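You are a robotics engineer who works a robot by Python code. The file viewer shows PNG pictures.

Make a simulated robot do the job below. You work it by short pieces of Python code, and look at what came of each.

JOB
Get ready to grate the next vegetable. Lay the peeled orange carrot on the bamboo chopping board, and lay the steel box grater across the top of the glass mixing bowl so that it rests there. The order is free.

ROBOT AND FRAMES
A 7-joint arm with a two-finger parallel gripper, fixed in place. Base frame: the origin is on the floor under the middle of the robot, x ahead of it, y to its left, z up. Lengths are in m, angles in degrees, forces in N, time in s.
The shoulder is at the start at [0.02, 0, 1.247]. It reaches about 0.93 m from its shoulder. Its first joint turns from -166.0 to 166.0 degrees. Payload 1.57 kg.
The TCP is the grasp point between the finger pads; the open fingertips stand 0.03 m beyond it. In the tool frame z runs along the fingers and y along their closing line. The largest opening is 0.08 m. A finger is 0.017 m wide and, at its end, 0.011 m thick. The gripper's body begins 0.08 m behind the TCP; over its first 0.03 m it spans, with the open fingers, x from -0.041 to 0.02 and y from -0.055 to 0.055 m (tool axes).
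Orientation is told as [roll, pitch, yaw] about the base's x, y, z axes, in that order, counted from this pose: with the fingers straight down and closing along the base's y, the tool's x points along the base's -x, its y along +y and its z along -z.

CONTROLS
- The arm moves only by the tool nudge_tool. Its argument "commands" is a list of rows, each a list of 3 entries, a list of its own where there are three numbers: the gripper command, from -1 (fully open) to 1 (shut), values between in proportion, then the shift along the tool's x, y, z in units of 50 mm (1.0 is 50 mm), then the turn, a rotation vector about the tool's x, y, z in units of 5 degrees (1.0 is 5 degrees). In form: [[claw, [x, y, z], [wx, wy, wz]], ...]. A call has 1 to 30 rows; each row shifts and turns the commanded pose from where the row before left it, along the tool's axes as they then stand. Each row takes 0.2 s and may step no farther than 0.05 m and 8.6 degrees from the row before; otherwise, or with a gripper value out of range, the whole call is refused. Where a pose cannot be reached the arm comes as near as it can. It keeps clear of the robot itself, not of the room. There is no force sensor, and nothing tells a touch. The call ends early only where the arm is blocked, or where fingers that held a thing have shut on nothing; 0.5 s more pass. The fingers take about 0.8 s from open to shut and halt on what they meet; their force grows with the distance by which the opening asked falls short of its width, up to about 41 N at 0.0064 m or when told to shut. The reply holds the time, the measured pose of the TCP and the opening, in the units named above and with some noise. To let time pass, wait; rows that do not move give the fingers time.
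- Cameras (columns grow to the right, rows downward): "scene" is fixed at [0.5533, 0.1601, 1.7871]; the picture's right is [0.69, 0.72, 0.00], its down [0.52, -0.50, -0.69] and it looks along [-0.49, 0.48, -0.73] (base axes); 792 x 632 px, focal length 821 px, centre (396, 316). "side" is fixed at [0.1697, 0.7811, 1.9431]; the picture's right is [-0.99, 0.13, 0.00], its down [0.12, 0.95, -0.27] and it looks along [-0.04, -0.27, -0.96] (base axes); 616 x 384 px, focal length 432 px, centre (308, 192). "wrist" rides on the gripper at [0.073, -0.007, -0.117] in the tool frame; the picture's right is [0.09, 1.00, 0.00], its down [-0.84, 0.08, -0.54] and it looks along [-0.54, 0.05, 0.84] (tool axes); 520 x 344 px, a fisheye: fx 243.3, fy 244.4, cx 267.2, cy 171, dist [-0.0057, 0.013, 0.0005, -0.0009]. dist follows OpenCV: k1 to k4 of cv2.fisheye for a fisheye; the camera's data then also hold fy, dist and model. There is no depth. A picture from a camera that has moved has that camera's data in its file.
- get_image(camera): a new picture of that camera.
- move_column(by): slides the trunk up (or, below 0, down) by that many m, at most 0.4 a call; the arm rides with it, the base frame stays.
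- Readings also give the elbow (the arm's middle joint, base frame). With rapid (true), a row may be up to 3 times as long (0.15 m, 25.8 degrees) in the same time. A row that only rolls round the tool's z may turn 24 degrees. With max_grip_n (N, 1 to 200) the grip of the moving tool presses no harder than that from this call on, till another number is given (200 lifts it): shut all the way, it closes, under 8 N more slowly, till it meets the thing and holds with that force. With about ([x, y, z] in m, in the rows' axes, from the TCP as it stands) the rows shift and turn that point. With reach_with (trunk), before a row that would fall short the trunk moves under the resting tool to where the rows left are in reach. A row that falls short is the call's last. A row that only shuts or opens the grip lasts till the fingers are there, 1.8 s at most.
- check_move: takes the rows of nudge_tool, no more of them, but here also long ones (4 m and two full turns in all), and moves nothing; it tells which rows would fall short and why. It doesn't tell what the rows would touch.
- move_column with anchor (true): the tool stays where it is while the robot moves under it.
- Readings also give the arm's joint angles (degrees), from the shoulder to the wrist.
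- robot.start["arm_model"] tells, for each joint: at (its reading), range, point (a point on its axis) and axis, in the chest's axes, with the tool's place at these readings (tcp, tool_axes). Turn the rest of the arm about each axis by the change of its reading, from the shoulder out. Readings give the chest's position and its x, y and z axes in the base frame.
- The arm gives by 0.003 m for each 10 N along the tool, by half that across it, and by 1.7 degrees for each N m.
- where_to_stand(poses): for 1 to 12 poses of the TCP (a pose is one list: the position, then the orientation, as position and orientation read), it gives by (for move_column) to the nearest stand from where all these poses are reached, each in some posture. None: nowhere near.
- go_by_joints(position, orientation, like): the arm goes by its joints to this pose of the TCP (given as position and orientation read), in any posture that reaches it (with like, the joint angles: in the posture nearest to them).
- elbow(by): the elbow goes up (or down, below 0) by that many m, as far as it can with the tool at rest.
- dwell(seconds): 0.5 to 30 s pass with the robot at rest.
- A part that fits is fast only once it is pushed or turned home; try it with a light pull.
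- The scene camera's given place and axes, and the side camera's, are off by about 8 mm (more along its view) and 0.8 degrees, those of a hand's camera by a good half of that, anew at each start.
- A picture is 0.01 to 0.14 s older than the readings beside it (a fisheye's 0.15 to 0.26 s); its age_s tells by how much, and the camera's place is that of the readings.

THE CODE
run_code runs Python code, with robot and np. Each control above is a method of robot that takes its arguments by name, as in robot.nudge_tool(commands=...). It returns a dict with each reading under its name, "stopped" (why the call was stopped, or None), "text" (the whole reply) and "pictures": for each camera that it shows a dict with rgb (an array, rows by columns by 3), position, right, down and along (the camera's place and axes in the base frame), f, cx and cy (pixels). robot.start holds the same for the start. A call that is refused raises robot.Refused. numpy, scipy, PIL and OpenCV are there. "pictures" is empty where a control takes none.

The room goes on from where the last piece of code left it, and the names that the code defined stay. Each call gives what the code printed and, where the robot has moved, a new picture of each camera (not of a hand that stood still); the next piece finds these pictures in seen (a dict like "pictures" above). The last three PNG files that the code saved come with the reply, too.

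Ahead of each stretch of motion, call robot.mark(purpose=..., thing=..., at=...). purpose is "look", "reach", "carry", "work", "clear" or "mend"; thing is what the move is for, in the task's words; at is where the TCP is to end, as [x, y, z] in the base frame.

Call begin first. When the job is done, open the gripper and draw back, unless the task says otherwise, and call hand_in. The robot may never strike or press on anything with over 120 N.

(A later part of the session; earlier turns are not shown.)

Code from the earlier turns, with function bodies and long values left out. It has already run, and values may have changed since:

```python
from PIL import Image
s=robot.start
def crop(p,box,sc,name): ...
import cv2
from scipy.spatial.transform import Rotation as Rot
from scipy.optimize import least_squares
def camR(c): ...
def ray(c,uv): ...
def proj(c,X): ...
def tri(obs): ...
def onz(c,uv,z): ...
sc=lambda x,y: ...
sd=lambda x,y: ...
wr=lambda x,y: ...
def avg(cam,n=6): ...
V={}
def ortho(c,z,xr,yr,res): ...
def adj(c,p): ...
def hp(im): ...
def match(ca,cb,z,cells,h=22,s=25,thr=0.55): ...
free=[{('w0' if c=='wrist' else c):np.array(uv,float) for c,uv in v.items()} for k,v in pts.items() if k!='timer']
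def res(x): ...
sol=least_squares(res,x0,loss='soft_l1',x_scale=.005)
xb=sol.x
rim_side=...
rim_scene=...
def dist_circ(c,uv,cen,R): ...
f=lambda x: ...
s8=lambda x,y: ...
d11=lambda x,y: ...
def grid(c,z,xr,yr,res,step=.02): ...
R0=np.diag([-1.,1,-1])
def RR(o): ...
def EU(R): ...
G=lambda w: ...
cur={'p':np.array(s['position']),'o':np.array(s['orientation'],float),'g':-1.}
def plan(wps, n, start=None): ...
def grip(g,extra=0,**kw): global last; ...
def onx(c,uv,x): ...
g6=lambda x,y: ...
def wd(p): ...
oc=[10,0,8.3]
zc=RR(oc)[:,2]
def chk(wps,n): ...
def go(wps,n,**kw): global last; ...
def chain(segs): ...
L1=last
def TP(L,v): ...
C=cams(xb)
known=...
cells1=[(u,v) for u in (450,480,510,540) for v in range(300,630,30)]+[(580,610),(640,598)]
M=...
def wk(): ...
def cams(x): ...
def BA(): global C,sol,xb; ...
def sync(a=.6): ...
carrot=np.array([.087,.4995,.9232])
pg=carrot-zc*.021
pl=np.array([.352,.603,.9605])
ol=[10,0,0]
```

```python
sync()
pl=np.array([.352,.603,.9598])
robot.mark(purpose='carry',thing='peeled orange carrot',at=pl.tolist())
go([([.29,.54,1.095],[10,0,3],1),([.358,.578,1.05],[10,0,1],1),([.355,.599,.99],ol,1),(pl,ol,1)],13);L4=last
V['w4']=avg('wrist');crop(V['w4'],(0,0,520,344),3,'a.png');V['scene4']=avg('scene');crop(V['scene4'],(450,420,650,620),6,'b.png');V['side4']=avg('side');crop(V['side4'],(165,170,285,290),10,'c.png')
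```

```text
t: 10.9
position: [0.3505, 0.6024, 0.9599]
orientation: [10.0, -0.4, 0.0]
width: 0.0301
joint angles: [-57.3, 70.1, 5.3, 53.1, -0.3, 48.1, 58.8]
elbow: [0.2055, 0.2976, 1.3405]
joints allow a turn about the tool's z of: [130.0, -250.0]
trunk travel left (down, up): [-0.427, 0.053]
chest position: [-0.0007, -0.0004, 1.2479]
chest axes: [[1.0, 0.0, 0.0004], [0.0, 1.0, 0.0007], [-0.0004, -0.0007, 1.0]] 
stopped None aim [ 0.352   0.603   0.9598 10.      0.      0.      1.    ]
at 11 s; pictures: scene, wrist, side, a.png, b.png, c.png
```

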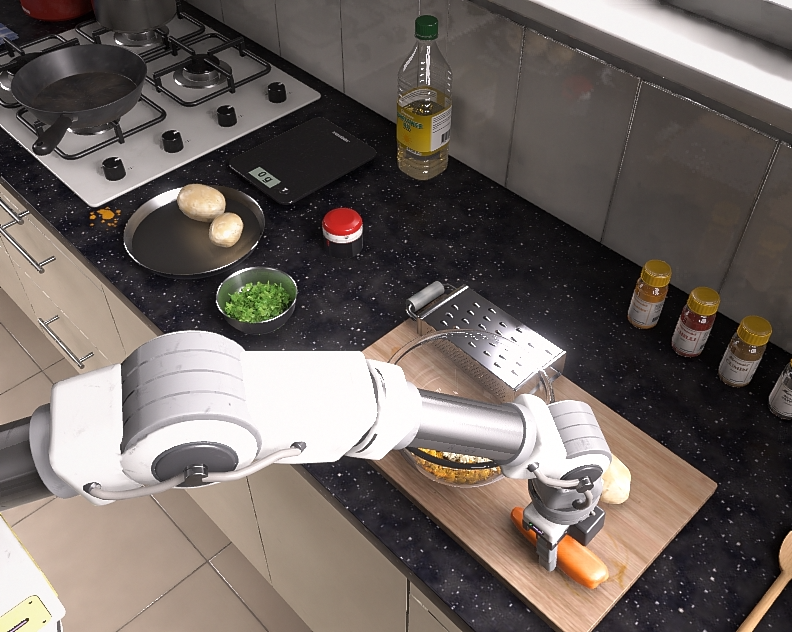

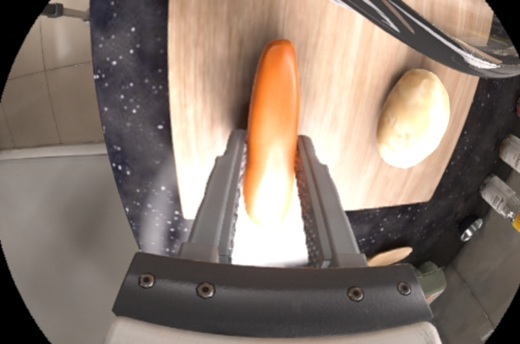

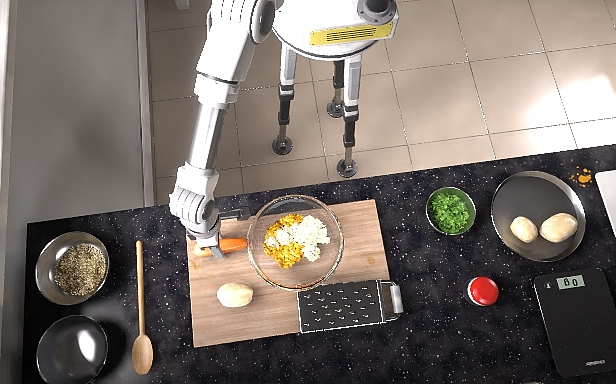

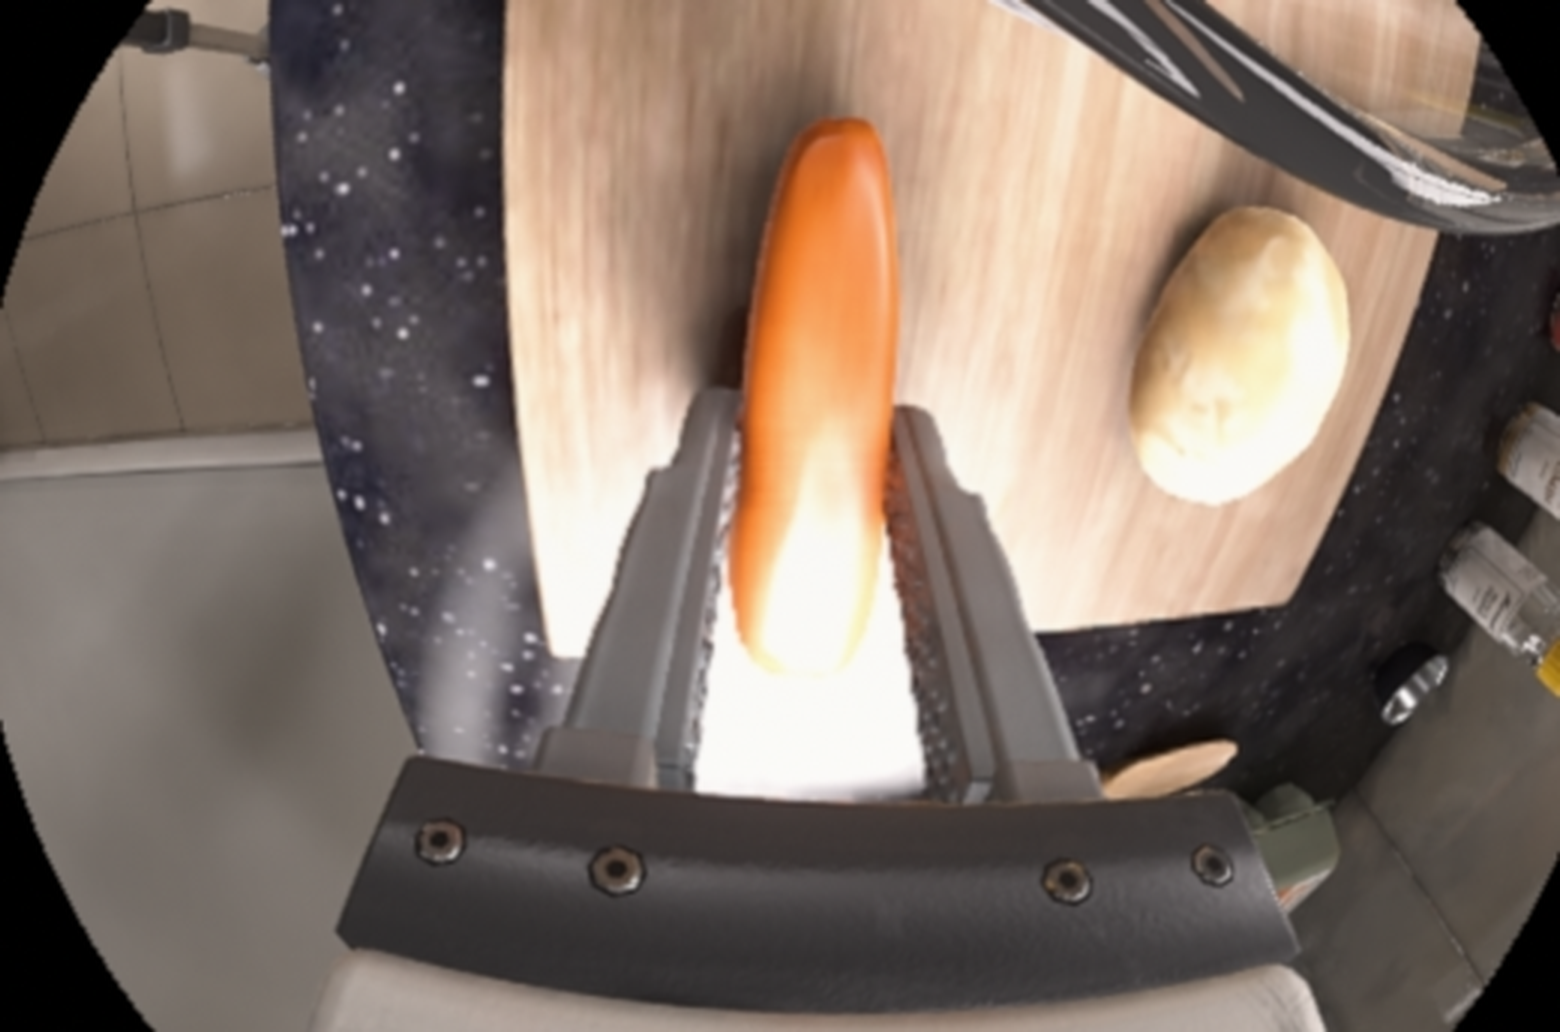

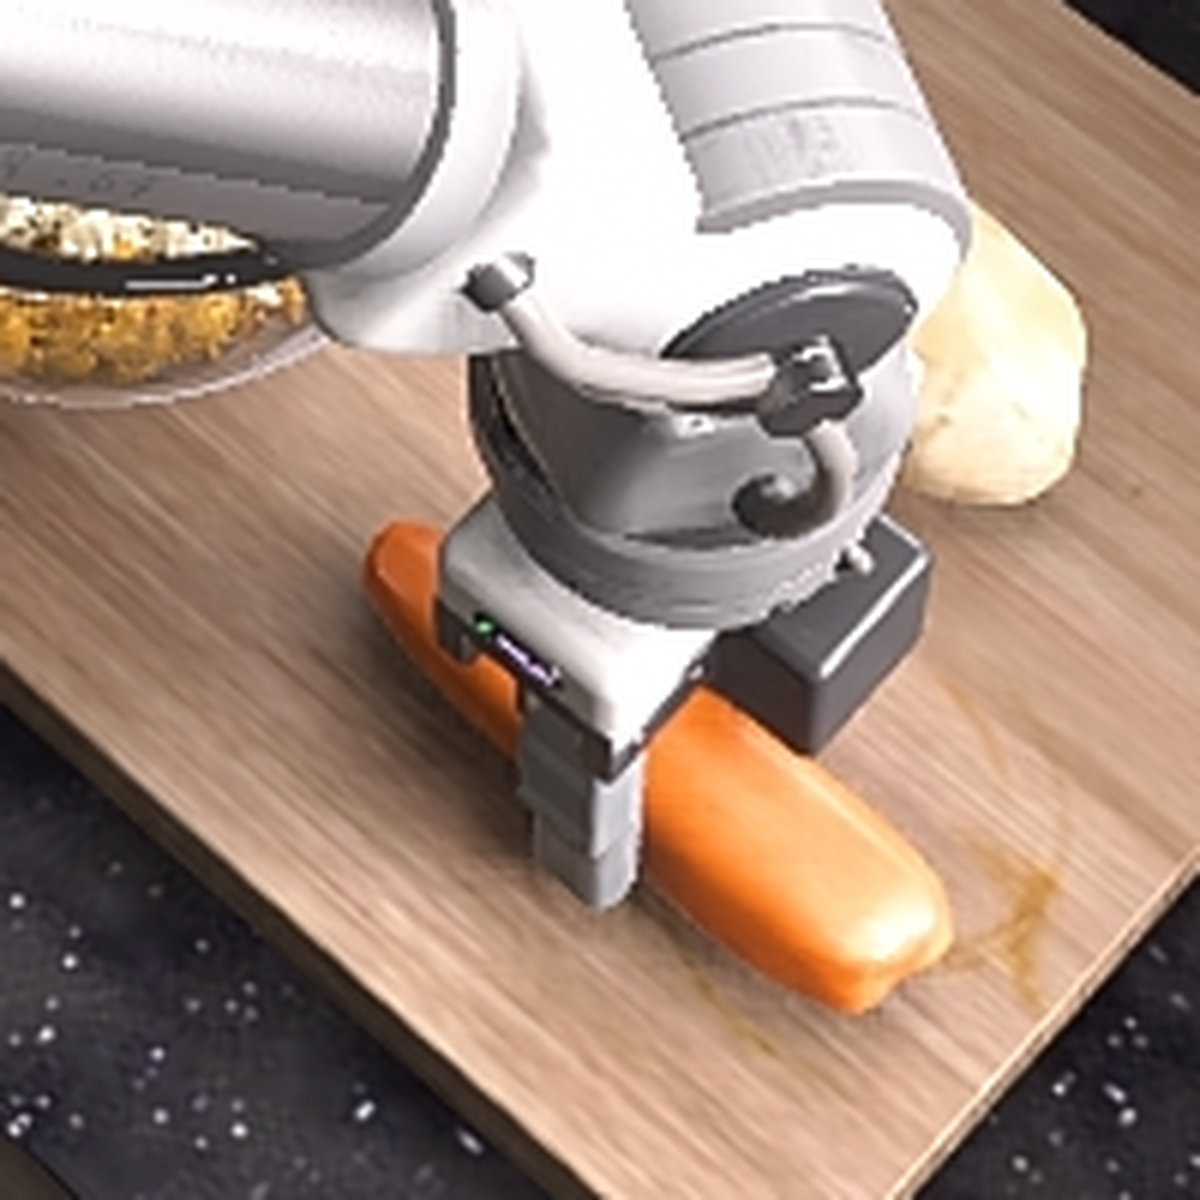

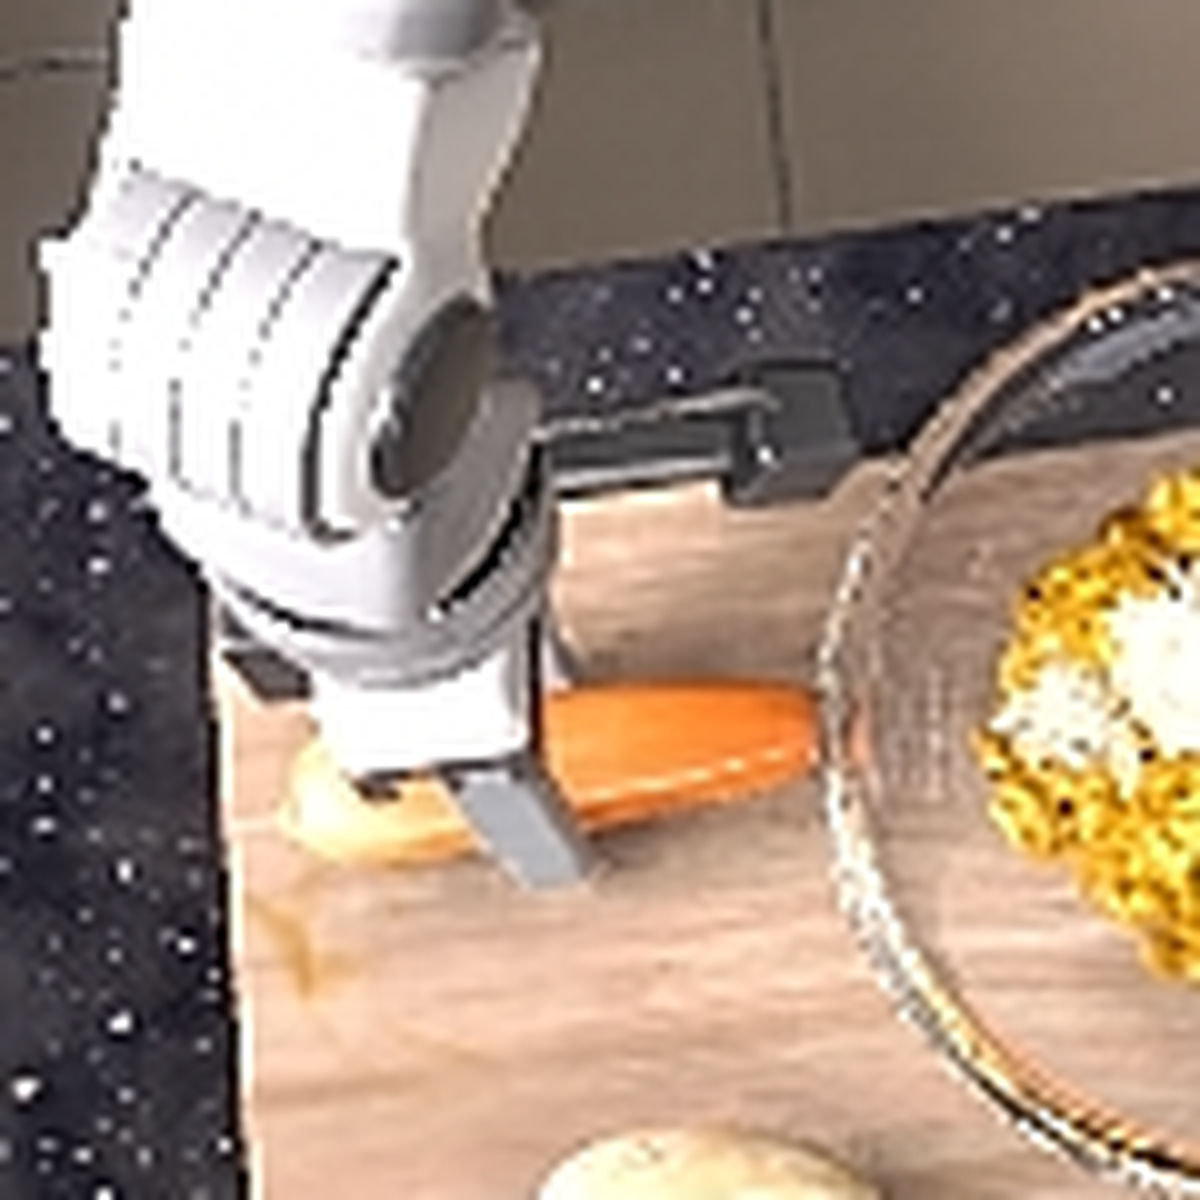

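```python
C=cams(xb);zc0=xb[18]
M+=[('scene','w4',match(C['scene'],C['w4'],zc0,[(u,v) for u in range(830,990,25) for v in (605,622)]+[(1075,v) for v in range(300,480,35)]+[(u,250) for u in range(900,1060,35)],h=15,s=10)),
('side','w4',match(C['side'],C['w4'],zc0,[(u,v) for u in range(880,1100,30) for v in (612,)]+[(1075,v) for v in range(300,480,35)],h=18,s=10)),
('scene3','w3',match(C['scene3'],C['w3'],zc0,[(u,v) for u in range(620,760,22) for v in (605,622)]+[(u,v) for u in range(560,800,40) for v in (120,170)],h=15,s=10)),
('scene','w2',match(C['scene'],C['w2'],zc0,[(u,v) for u in range(480,550,20) for v in range(330,500,25)]+[(600,602),(620,598)],h=14,s=10))]
print([len(m[2]) for m in M])
free[5]['w3']=np.array([1197,22])/3
free[1]['w3']=np.array([1111,714])/3;free[1]['w4']=np.array([1293,604])/3
free.append({'side':sd(80,326),'w4':np.array([549,658])/3})
free.append({'scene':s8(180,513),'w1':np.array([1380,291])/3,'w2':np.array([1494,341])/3,'w3':np.array([1268,51])/3})
BA()
def fitrim(obs):
    f=lambda x:[(dist_circ(C[k],u,x[:3],x[3])-x[4]*sg)/s_ for k,U,s_,sg in obs for u in U]
    r=least_squares(f,[.176,.636,1.03,.1,.004],diff_step=1e-3);print('rim',r.x.round(4),r.fun.round(1));return r.x
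crop(V['w3'],(290,0,500,230),6,'a.png');crop(V['w1'],(400,60,520,250),7,'b.png');crop(V['w3'],(405,0,485,70),14,'c.png')
```

```text
[92, 72, 46, 14, 13, 10, 8, 19, 8]
[-0.0022 -0.0013 -0.0008  0.008   0.0016 -0.0007 -0.0026  0.0035 -0.0017  0.0002  0.0051  0.0086 -0.0007  0.001  -0.0002  0.0067 -0.0018 -0.001   0.9069
 -0.0017  0.0004  0.0006 -0.0005  0.0017  0.0013  0.0002  0.     -0.0004  0.001   0.0027 -0.0018  0.0006 -0.0008  0.003  -0.0008 -0.004   0.0011 -0.001
 -0.0007 -0.0004  0.0043 -0.0016 -0.0034  0.0006  0.0047 -0.0004 -0.0009 -0.0002  0.0009] z sd 0.0013 0.2532280950652184
scene [ 0.  -0.7]; scene [-0.3  1. ]; side [ 0.5 -2. ]; w0 [0.3 0.9]; w0 [-3.1  0.2]; scene [ 0.8 -3.3]; scene [ 0.5 -0.5]; side [0.7 0.1]; w1 [0.4 0.1]; w1 [-2.3 -0.1]; [-0.0286  0.5413  0.9227] [[-1.2, 0.7], [-0.1, -0.0], [0.5, -0.1], [1.1, 0.9]]
[0.4312 0.8212 0.9249] [[0.7, -1.0], [0.1, -0.3], [0.0, -0.3], [-0.7, 0.4]]
[0.0017 0.7342 0.9556] [[0.3, -0.5], [-0.1, -0.0], [-0.3, -0.2]]
[0.0055 0.8285 0.9563] [[-0.6, -0.2], [0.9, 0.8], [-1.0, 0.8]]
[0.1891 0.8229 0.9665] [[-0.2, 0.3], [0.2, 0.2], [-0.1, 0.2]]
[0.0053 0.6868 0.923 ] [[-0.3, 1.0], [0.5, 0.2], [-0.1, 0.0], [0.4, 0.9], [0.2, -0.2]]
[-0.1072  0.1549  0.0113] [[-0.1, -0.1], [0.1, -0.0]]
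[ 0.1817 -0.003   0.0087] [[-0.0, -0.1], [0.1, -0.0]]
[-0.1078 -0.1808 -0.0364] [[-0.1, -0.4], [0.3, -0.0]]
[0.432  0.5414 0.9234] [[-0.0, -0.2], [0.6, -0.1]]
[0.0002 0.7339 0.9223] [[-0.0, -1.0], [-0.4, -0.2], [-0.4, 0.6], [-0.3, -0.1]]
at 11 s; pictures: a.png, b.png, c.png
```

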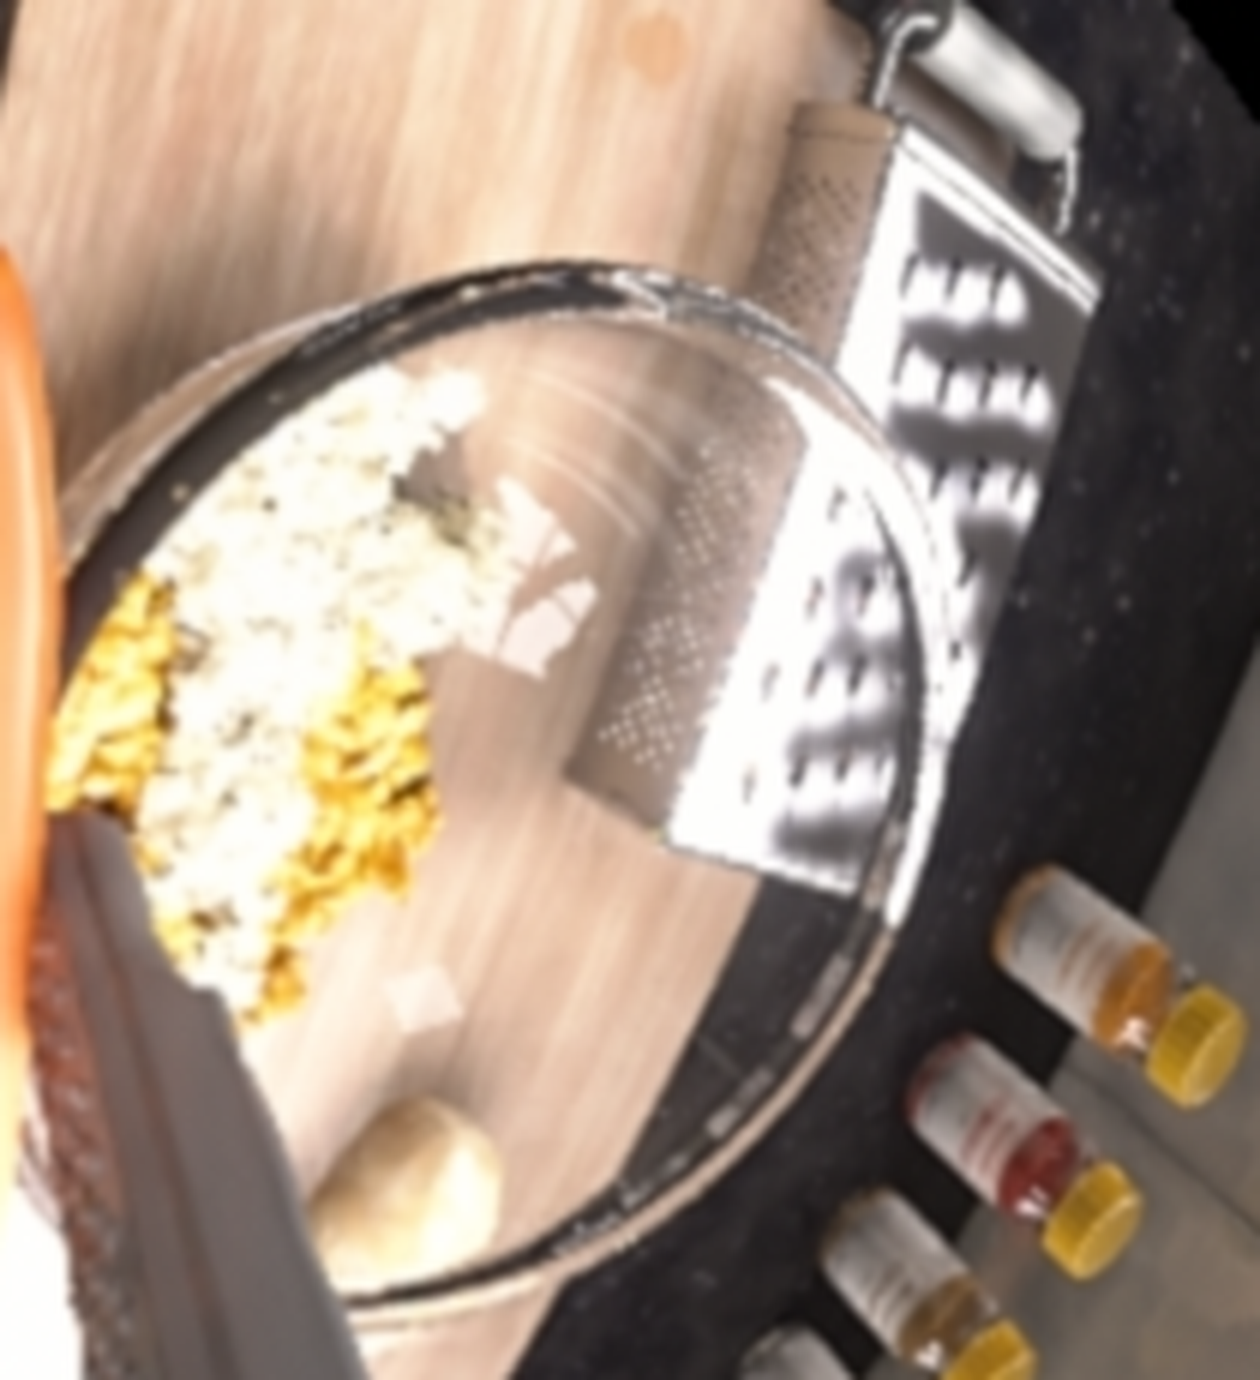

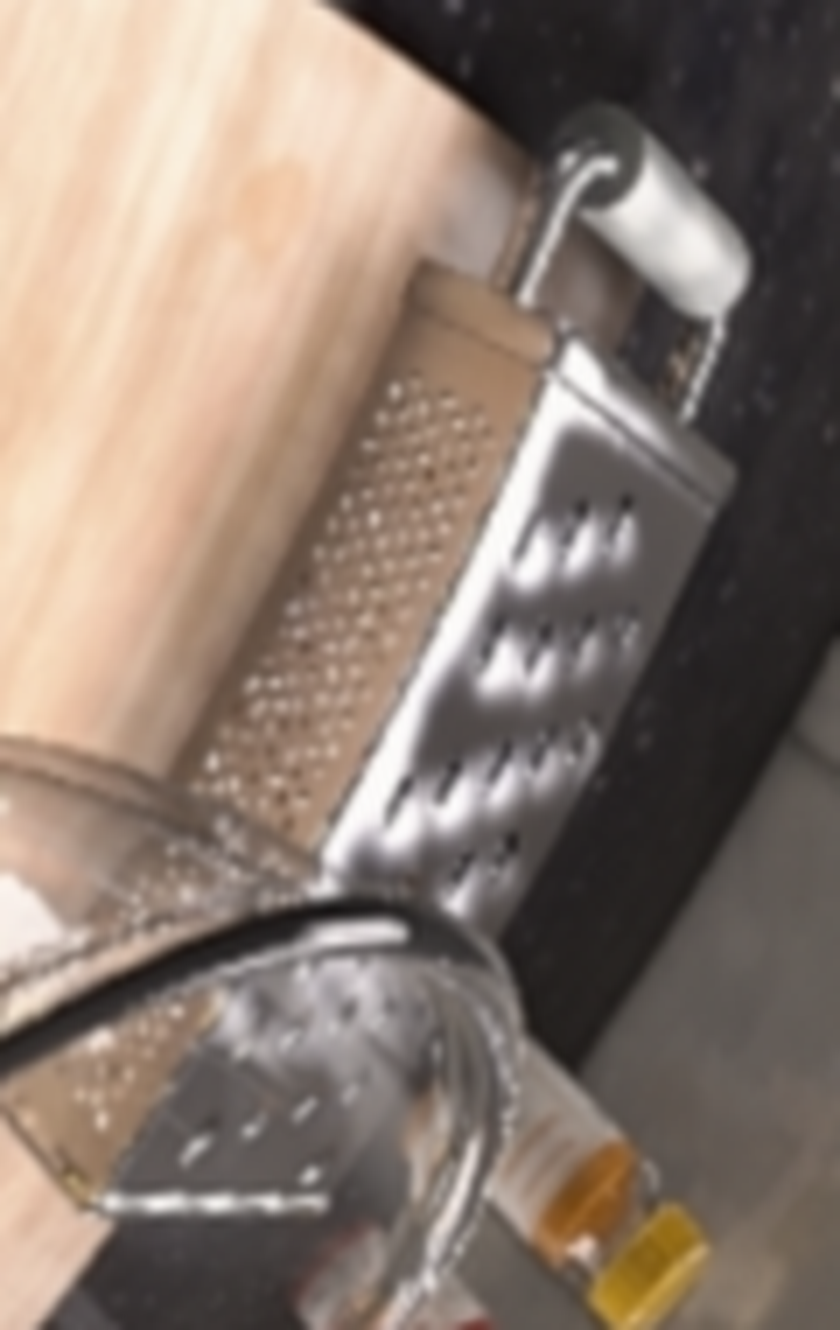

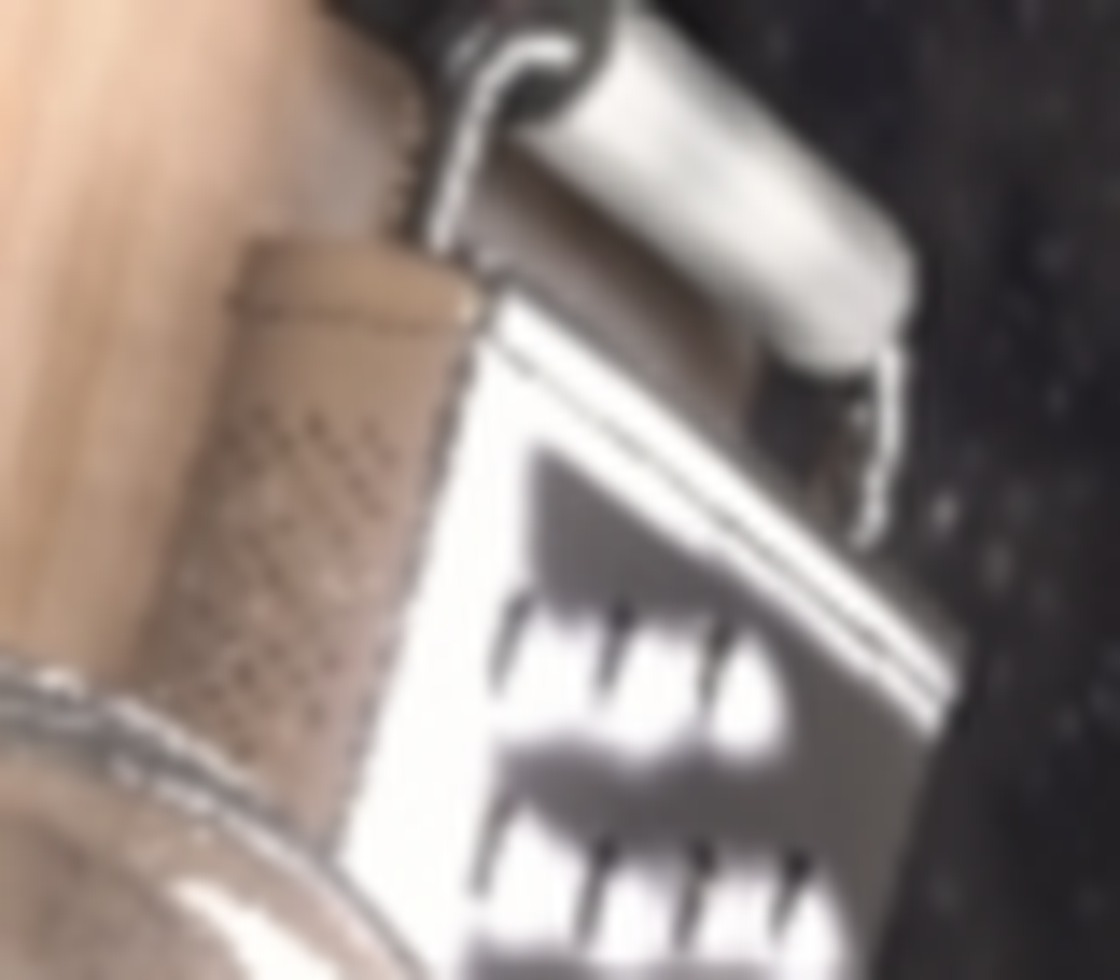

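```python
a6=lambda x,y:np.array([290+x/6,y/6]);b7=lambda x,y:np.array([400+x/7,60+y/7]);c14=lambda x,y:np.array([405+x/14,y/14])
rim3=[a6(*p) for p in [(70,575),(140,485),(215,410),(300,345),(400,297),(500,268),(600,261),(700,277),(800,340),(880,430),(946,760),(930,850),(890,950),(820,1060),(730,1165),(640,1240),(560,1280),(460,1315),(370,1330)]]
rim3in=[a6(*p) for p in [(80,660),(130,578),(200,488),(280,420),(370,366),(460,333),(560,317)]]
rim4=[np.array(p)/3 for p in [(1050,25),(1130,80),(1220,133),(1320,185),(1420,225),(1490,236)]]
rim1=[b7(*p) for p in [(10,1040),(150,960),(280,905),(370,895),(460,920),(510,980),(520,1080),(490,1200),(430,1310)]]
RIMOBS=[('side',rim_side,.001,1),('scene',rim_scene,.0007,1),('w3',rim3,.0005,1),('w3',rim3in,.001,-1),('w4',rim4,.001,1)]
rim=fitrim(RIMOBS)
hm,e=tri([(C['scene'],s8(130,285)),(C['side'],d11(1208,232)),(C['w1'],b7(597,158)),(C['w3'],c14(553,52))]);print(hm,e)
hp_,e=tri([(C['scene'],s8(355,135)),(C['side'],d11(1252,524)),(C['w1'],b7(712,277)),(C['w3'],c14(860,305))]);print(hp_,e)
print('G1',tri([(C['scene'],s8(188,375)),(C['side'],d11(1048,158)),(C['w1'],b7(557,322)),(C['w3'],c14(490,275))]))
print('G2',tri([(C['scene'],s8(560,112)),(C['side'],d11(1110,635)),(C['w1'],b7(740,470)),(C['w3'],c14(968,645))]))
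print('G3',tri([(C['scene'],s8(958,965)),(C['w3'],a6(663,846))]),'G3b',tri([(C['scene'],s8(945,1130)),(C['w3'],a6(562,775))]))
# grater model: origin at roller centre, x along the body, z up as it lies
GM=dict(x0=.034,x1=.221,w0=.0467,w1=.0485,zb=-.0185,zt0=.016,zt1=.025,r=.0105,h=.029)
def gl():
    g=GM;L=[]
    e0=[[g['x0'],-g['w0'],g['zb']],[g['x0'],g['w0'],g['zb']],[g['x0']-.001,g['w0'],g['zt0']],[g['x0']-.001,-g['w0'],g['zt0']]]
    e1=[[g['x1'],-g['w1'],g['zb']],[g['x1'],g['w1'],g['zb']],[g['x1']-.001,g['w1'],g['zt1']],[g['x1']-.001,-g['w1'],g['zt1']]]
    for i in range(4):
        for a,b in((e0[i],e0[i-1]),(e1[i],e1[i-1]),(e0[i],e1[i])): L.append(np.linspace(a,b,15))
    t=np.linspace(0,2*np.pi,30)
    for y in(-g['h'],g['h']): L.append(np.c_[g['r']*np.cos(t),y+0*t,g['r']*np.sin(t)])
    return L
def over(c,box,k,lines,name=None):
    im=Image.fromarray(c['rgb']).crop(box);im=np.array(im.resize((int(im.width*k),int(im.height*k)),Image.LANCZOS))
    for L,col in lines:
        for l in L: cv2.polylines(im,[((proj(c,l)-box[:2])*k*16).astype(np.int32)],False,col,1,cv2.LINE_AA,4)
    if name: Image.fromarray(im).save(name)
    return im
H=(hm+hp_)/2;Rg=Rot.from_euler('z',-2.0,degrees=True).as_matrix();print(H)
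GL=[H+l@Rg.T for l in gl()]
over(C['scene'],(395,270,575,420),8,[(GL,(0,255,0))],'a.png');over(C['side'],(285,265,415,345),11,[(GL,(0,255,0))],'b.png');over(C['w3'],(370,0,490,165),8,[(GL,(0,255,0))],'c.png');
```

```text
rim [0.1763 0.6355 1.0296 0.0999 0.0038] [ 0.4  0.1  2.3  1.9  1.8  1.1  0.3  0.4  0.7  0.4  1.6  1.8  0.9  0.2 -1.1  0.   0.8  1.   1.3 -0.2 -1.2 -0.9 -0.9 -0.1 -0.5  0.5 -0.   0.3  1.3  1.3  0.1
  0.8 -1.2 -1.9 -1.8 -1.2 -1.4 -0.7  0.3  1.9 -0.4 -1.1 -0.5  1.2  0.8 -0.7  0.4  1.7 -0.5 -1.8 -2.5 -0.  -0.   0.5  0.1 -0.2 -0.6 -0.8  0.3  0.3 -0.  -0.4
 -0.2 -0. ]
[-0.03323698  0.75330642  0.94052237] [array([-0.3, -0.1]), array([-0.2,  0.3]), array([0.4, 0.6]), array([-0.6, -0.5])]
[-0.03040757  0.81064661  0.94333993] [array([ 0.5, -0.9]), array([-0.2, -0.1]), array([-0. ,  0.1]), array([-0.6, -0.5])]
G1 (array([-0.00004259,  0.73479595,  0.95616647]), [array([-0.2, -0.5]), array([-0.3,  0.4]), array([0.2, 0.9]), array([-0.8, -1.1])])
G2 (array([0.0030541 , 0.82755685, 0.95977523]), [array([ 0. , -0.2]), array([ 0.7, -0.1]), array([-0.7,  1.1]), array([-0. , -0.3])])
G3 (array([0.18590249, 0.72219372, 0.97015592]), [array([ 0.2, -0.6]), array([-0.6, -0.1])]) G3b (array([0.18743518, 0.72399533, 0.92541782]), [array([-0. ,  0.1]), array([0.1, 0. ])])
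[-0.03182227  0.78197651  0.94193115]
at 11 s; pictures: a.png, b.png, c.png
```

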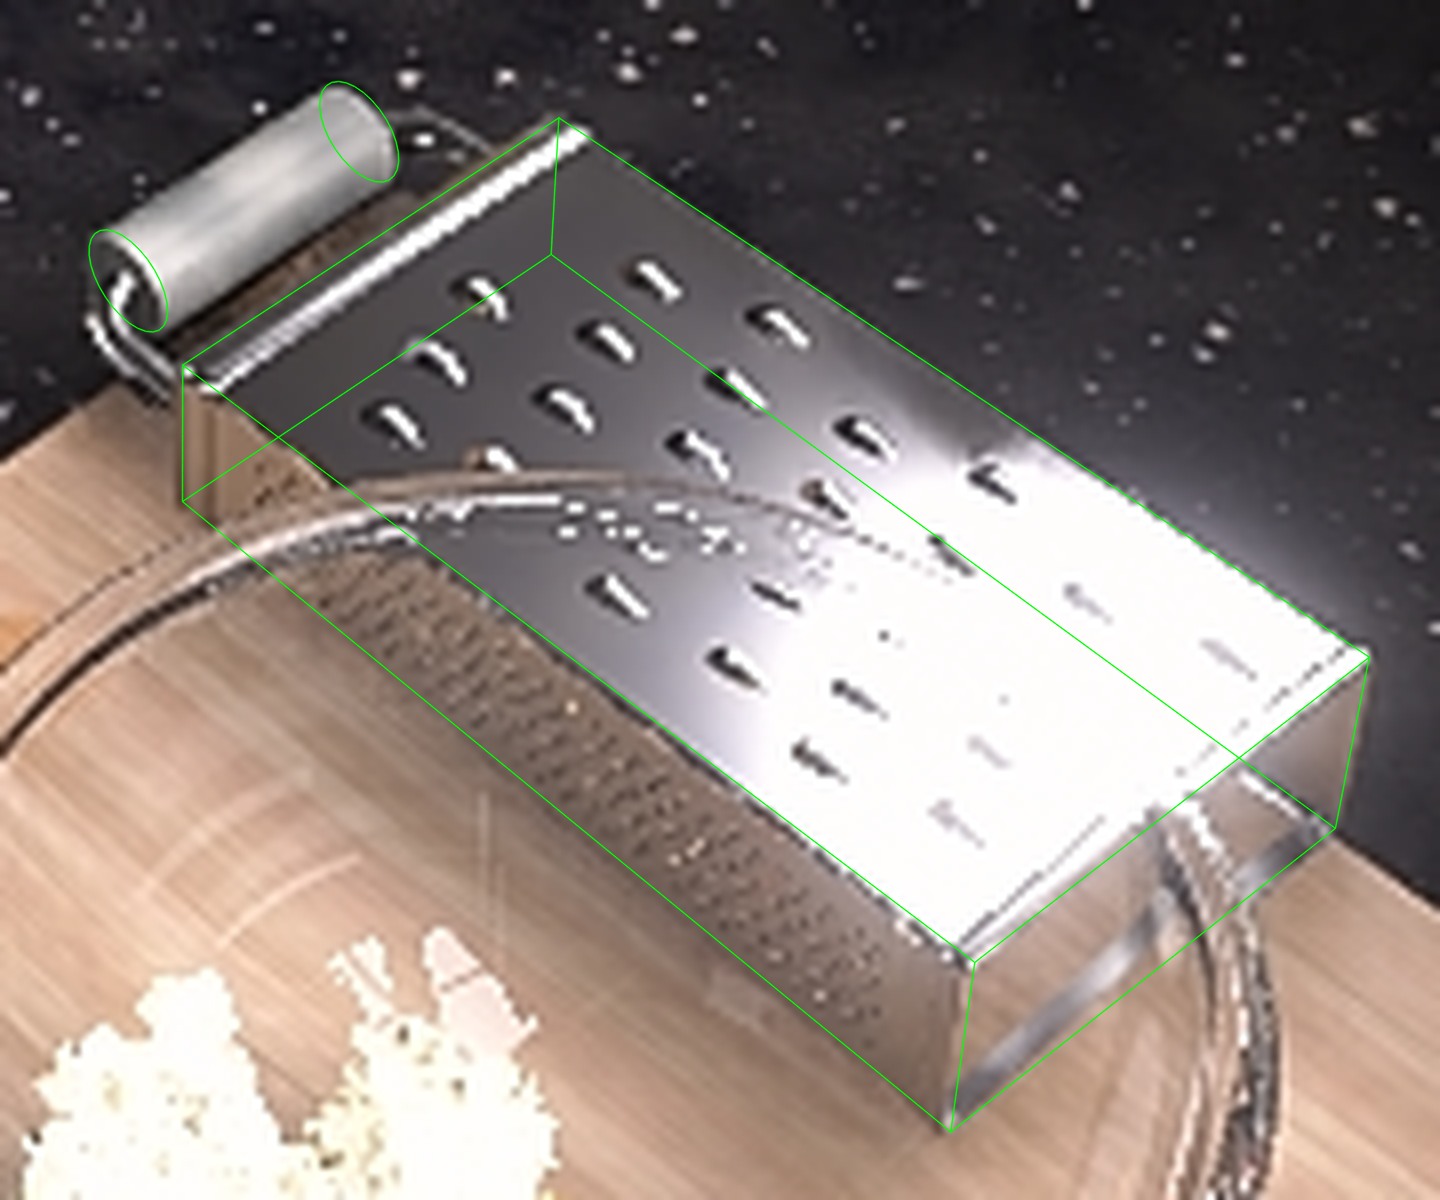

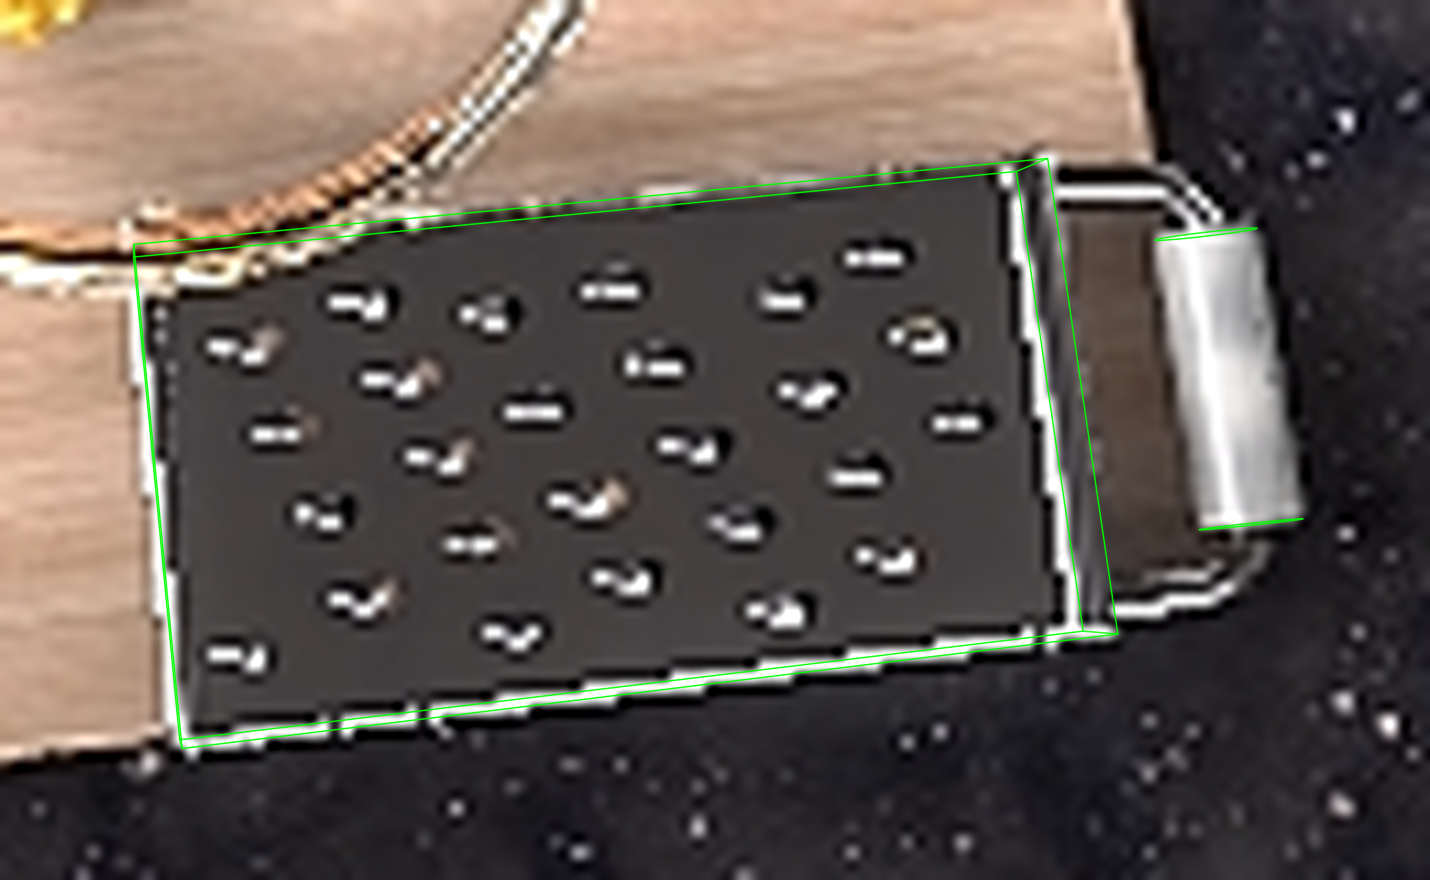

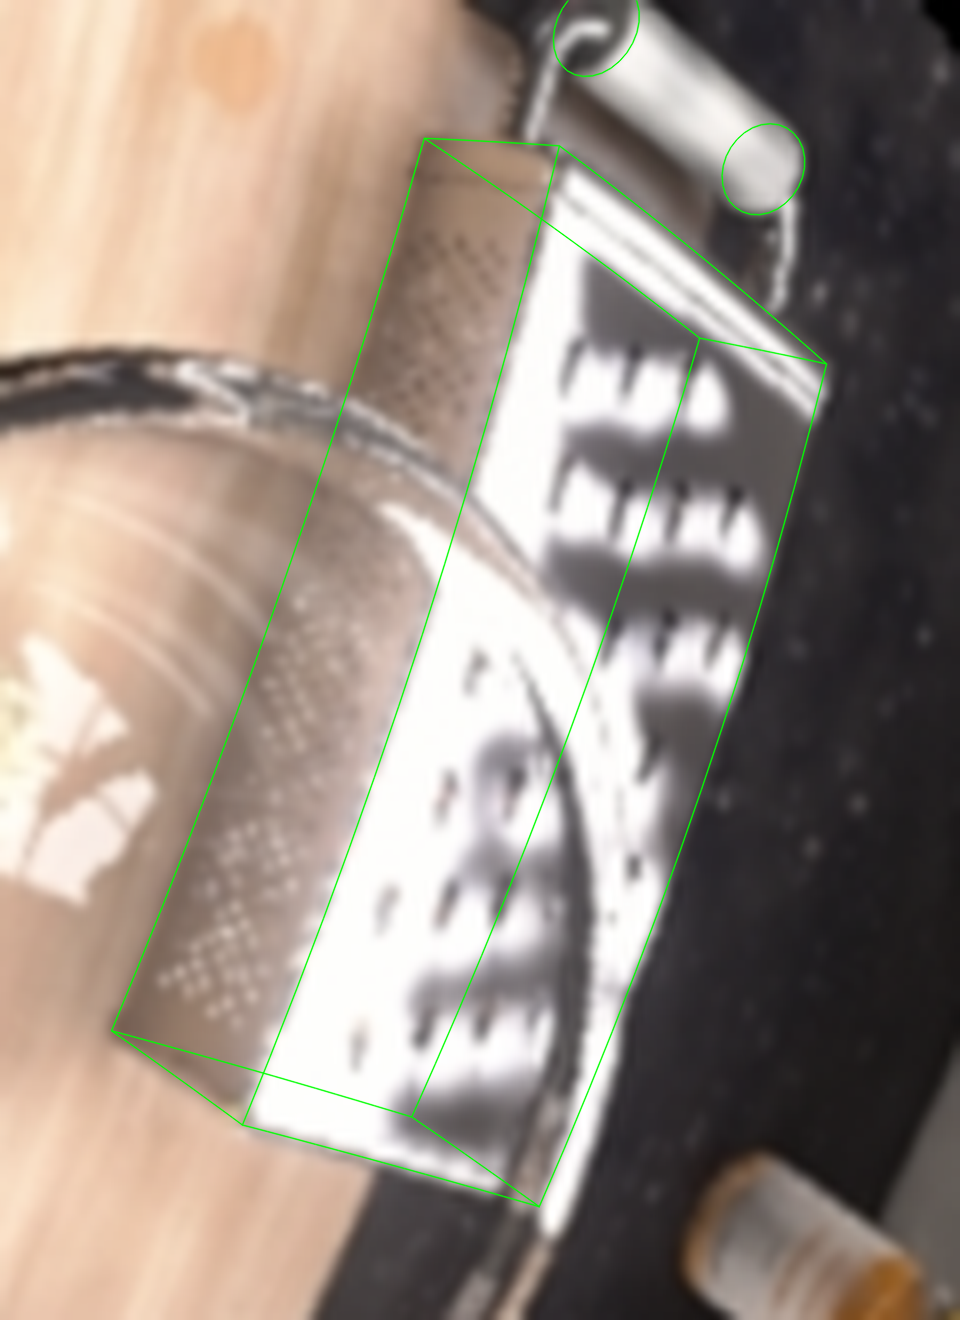

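```python
AM=s['arm_model']
def fk(q,zc=1.2467):
    R=np.eye(3);t=np.zeros(3);ax=[];pt=[]
    for i in range(7):
        a=np.array(AM['axis'][i]);a=a/np.linalg.norm(a);p=np.array(AM['point'][i])
        ax.append(R@a);pt.append(R@p+t)
        Ri=Rot.from_rotvec(a*np.radians(q[i]-AM['at'][i])).as_matrix()
        t=t+R@(p-Ri@p);R=R@Ri
    P_=R@np.array(AM['tcp'])+t;Rt=R@np.array(AM['tool_axes']).T
    J=np.array([np.r_[np.cross(a,P_-p),a] for a,p in zip(ax,pt)]).T
    return P_+[0,0,zc],Rt,J
def track(q,Q,zc=1.2467):
    q=np.array(q,float);out=[]
    for a,b in zip(Q[:-1],Q[1:]):
        for u in list(np.linspace(.1,1,10))+[1,1]:
            x=a+(b-a)*u;p,R,J=fk(q,zc);e=np.r_[x[:3]-p,Rot.from_matrix(RR(x[3:6])@R.T).as_rotvec()]
            q+=np.degrees(J.T@np.linalg.solve(J@J.T+1e-6*np.eye(6),e))
        out.append(np.r_[q,np.linalg.svd(J)[1][-1]*100])
    return np.array(out)
H=np.array([-.0318,.7818,.9415]);psi0=-2.2
def Rz(a): return Rot.from_euler('z',a,degrees=True).as_matrix()
def gpose(Hc,psi,lean,side,back=.021,pitch=0):
    R=Rz(psi)@Rot.from_euler('y',-side-pitch,degrees=True).as_matrix()@Rot.from_euler('x',lean,degrees=True).as_matrix()@Rz(90)@R0
    return np.array(Hc)-R[:,2]*back,EU(R)
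def hplace(psi,dz=0): return np.r_[rim[:2]-.1272*np.array([np.cos(np.radians(psi)),np.sin(np.radians(psi))]),rim[2]+.0038+.0185+dz]
sync()
for lean,side in [(35,6),(38,6),(42,6),(38,0)]:
    g_=lambda Hc,psi,back=.021:(*gpose(Hc,psi,lean,side,back),G(.029))
    w_a=[([.35,.588,1.04],[10,0,1],G(.044)),([.29,.595,1.105],[8,-6,18],G(.04)),([.10,.67,1.115],[2,-25,62],G(.029)),g_(H+[0,0,.03],psi0,.10),g_(H,psi0,.065)]
    w_b=[g_(H,psi0)];w_c=[g_(H+[0,.012,.03],psi0+4),g_(H+[0,.012,.125],psi0+3),g_(hplace(-25,.03),-25),g_(hplace(-25),-25)]
    print(lean,side,g_(H,psi0),chain([(w_a,16),(w_b,2),(w_c,12)]))
    st=dict(cur);q=last['joint angles']
    for w,n in [(w_a,6),(w_b,1),(w_c,6)]:
        rows,Q=plan(w,n,st);st=dict(p=Q[-1,:3],o=Q[-1,3:6],g=0);T=track(q,Q);q=T[-1,:7]
        if lean==38 and side==6: print(T.round(0))
```

```text
35 6 (array([-0.03405918,  0.7698328 ,  0.95860796]), array([ -7.31159094, -34.78051808,  91.98610644]), 0.275) every row is in reach
38 6 (array([-0.0340248 ,  0.76894704,  0.95795757]), array([ -7.5972248 , -37.75518399,  92.46878971]), 0.275) every row is in reach
[[ -56.   61.    6.   60.    0.   51.   58.   11.]
 [ -63.   49.    8.   70.   -7.   51.   49.   13.]
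 [ -73.   46.    8.   76.  -17.   42.   43.   15.]
 [ -85.   46.    7.   79.  -29.   30.   40.   14.]
 [-100.   54.   -3.   78.  -40.   15.   45.   11.]
 [-100.   64.   -3.   69.  -40.   13.   46.   10.]]
[[-97.  72.   0.  58. -40.  17.  42.   9.]]
[[ -93.   71.    7.   56.  -40.   19.   33.    9.]
 [ -91.   64.   11.   58.  -39.   25.   30.   10.]
 [ -91.   59.   10.   61.  -38.   27.   33.   10.]
 [ -98.   50.   -5.   77.  -39.   23.   53.   12.]
 [-102.   47.  -12.   85.  -39.   23.   62.   13.]
 [-104.   50.  -14.   85.  -40.   20.   65.   13.]]
42 6 (array([-0.03396949,  0.76782124,  0.95702055]), array([ -8.05004795, -41.7180118 ,  93.17671701]), 0.275) every row is in reach
38 0 (array([-0.03229631,  0.76888064,  0.95804823]), array([  0. , -38. ,  87.8]), 0.275) every row is in reach
at 11 s; pictures: scene, wrist, side
```

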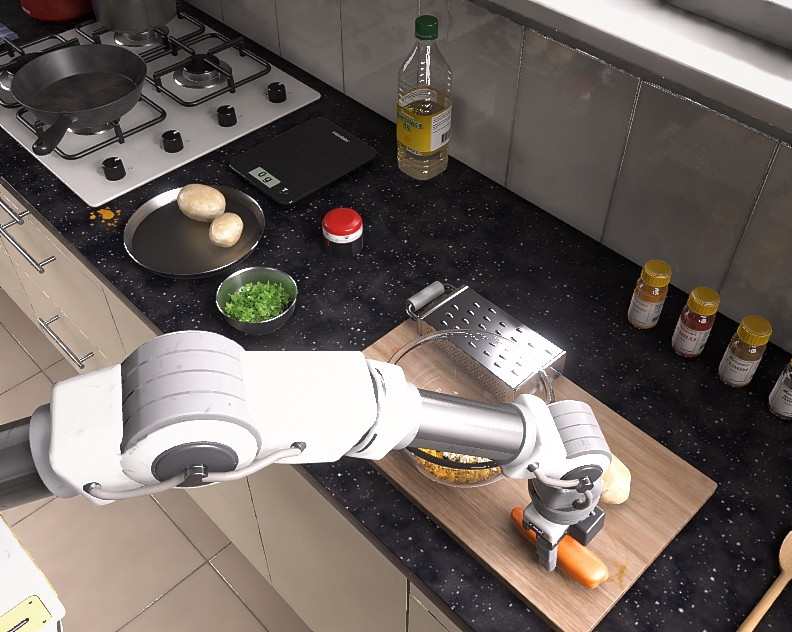

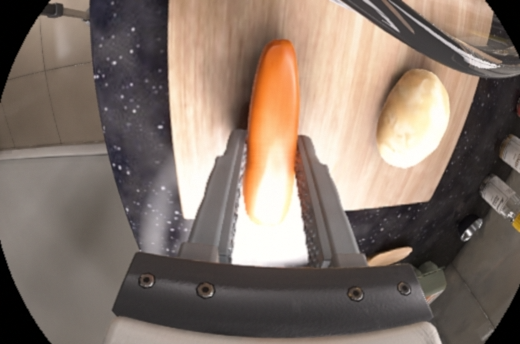

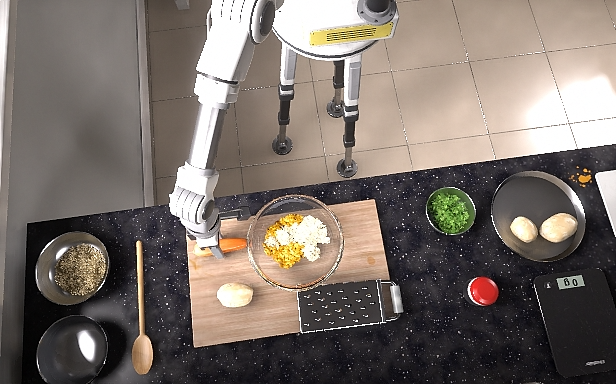

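```python
lean,side=37,6;go_=G(.029)
g_=lambda Hc,psi,back=.021,g=go_,pitch=0:(*gpose(Hc,psi,lean,side,back,pitch),g)
w_a=[([.352,.589,1.035],[10,0,1],G(.044)),([.29,.595,1.105],[8,-6,18],G(.04)),([.10,.67,1.115],[0,-26,64],go_),g_(H+[.006,0,.012],psi0,.115),g_(H,psi0,.065)]
body=np.array([[x,y,z] for x in(-.041,.02) for y in(-.045,0,.045) for z in(-.08,-.11)]+[[0,y,z] for y in(-.035,.035) for z in(.03,0,-.04)]+[[x,y,z] for x in(.06,.095) for y in(-.025,.01) for z in(-.105,-.14)])
def rimclear(Q,pts_):
    o=[]
    for q in Q:
        X=q[:3]+pts_@RR(q[3:6]).T;o.append(np.hypot(np.linalg.norm(X[:,:2]-rim[:2],axis=1)-rim[3],X[:,2]-rim[2]).min()-.004)
    return np.array(o)
rows,Q=plan(w_a,22);cl=rimclear(Q,body);print(cl.round(3),max(np.linalg.norm(r[1]) for r in rows),max(np.linalg.norm(r[2]) for r in rows))
assert cl.min()>.018 and max(np.linalg.norm(r[2]) for r in rows)<1.7
robot.mark(purpose='clear',thing='peeled orange carrot',at=pl.tolist())
grip(G(.044))
robot.mark(purpose='reach',thing='steel box grater',at=g_(H,psi0)[0].round(4).tolist())
go(w_a,22);L5=last
V['w5']=avg('wrist');V['scene5']=avg('scene');V['side5']=avg('side')
crop(V['w5'],(0,0,520,344),3,'a.png');crop(V['scene5'],(340,230,490,360),9,'b.png');crop(V['side5'],(350,230,440,335),12,'c.png')
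```

```text
[0.027 0.032 0.048 0.073 0.072 0.06  0.046 0.047 0.044 0.045 0.058 0.078 0.065 0.055 0.059 0.05  0.051 0.074 0.091 0.094 0.086 0.082 0.081] 0.9006132730865817 1.6535270260321544
t: 11.4
position: [0.3509, 0.6069, 0.9619]
orientation: [10.6, -0.3, 0.0]
width: 0.0433
joint angles: [-57.2, 70.2, 5.6, 52.8, 0.0, 48.0, 58.7]
elbow: [0.2056, 0.2957, 1.3379]
joints allow a turn about the tool's z of: [130.0, -250.0]
trunk travel left (down, up): [-0.427, 0.053]
chest position: [-0.0006, 0.0001, 1.2474]
chest axes: [[1.0, 0.0, 0.0003], [0.0, 1.0, 0.0001], [-0.0003, -0.0001, 1.0]]
t: 16.2
position: [-0.0377, 0.7416, 0.9943]
orientation: [-7.1, -36.8, 92.1]
width: 0.0301
joint angles: [-97.8, 63.8, -0.4, 68.4, -41.3, 15.4, 45.1]
elbow: [-0.0266, 0.3343, 1.3775]
joints allow a turn about the tool's z of: [30.0, -230.0]
trunk travel left (down, up): [-0.427, 0.053]
chest position: [0.0006, 0.0005, 1.2482]
chest axes: [[1.0, 0.0, 0.0], [0.0, 1.0, -0.0001], [0.0, 0.0001, 1.0]] 
stopped None aim [ -0.0387   0.7429   0.9931  -7.4973 -36.7638  92.3038   0.275 ]
at 16 s; pictures: scene, wrist, side, a.png, b.png, c.png
```

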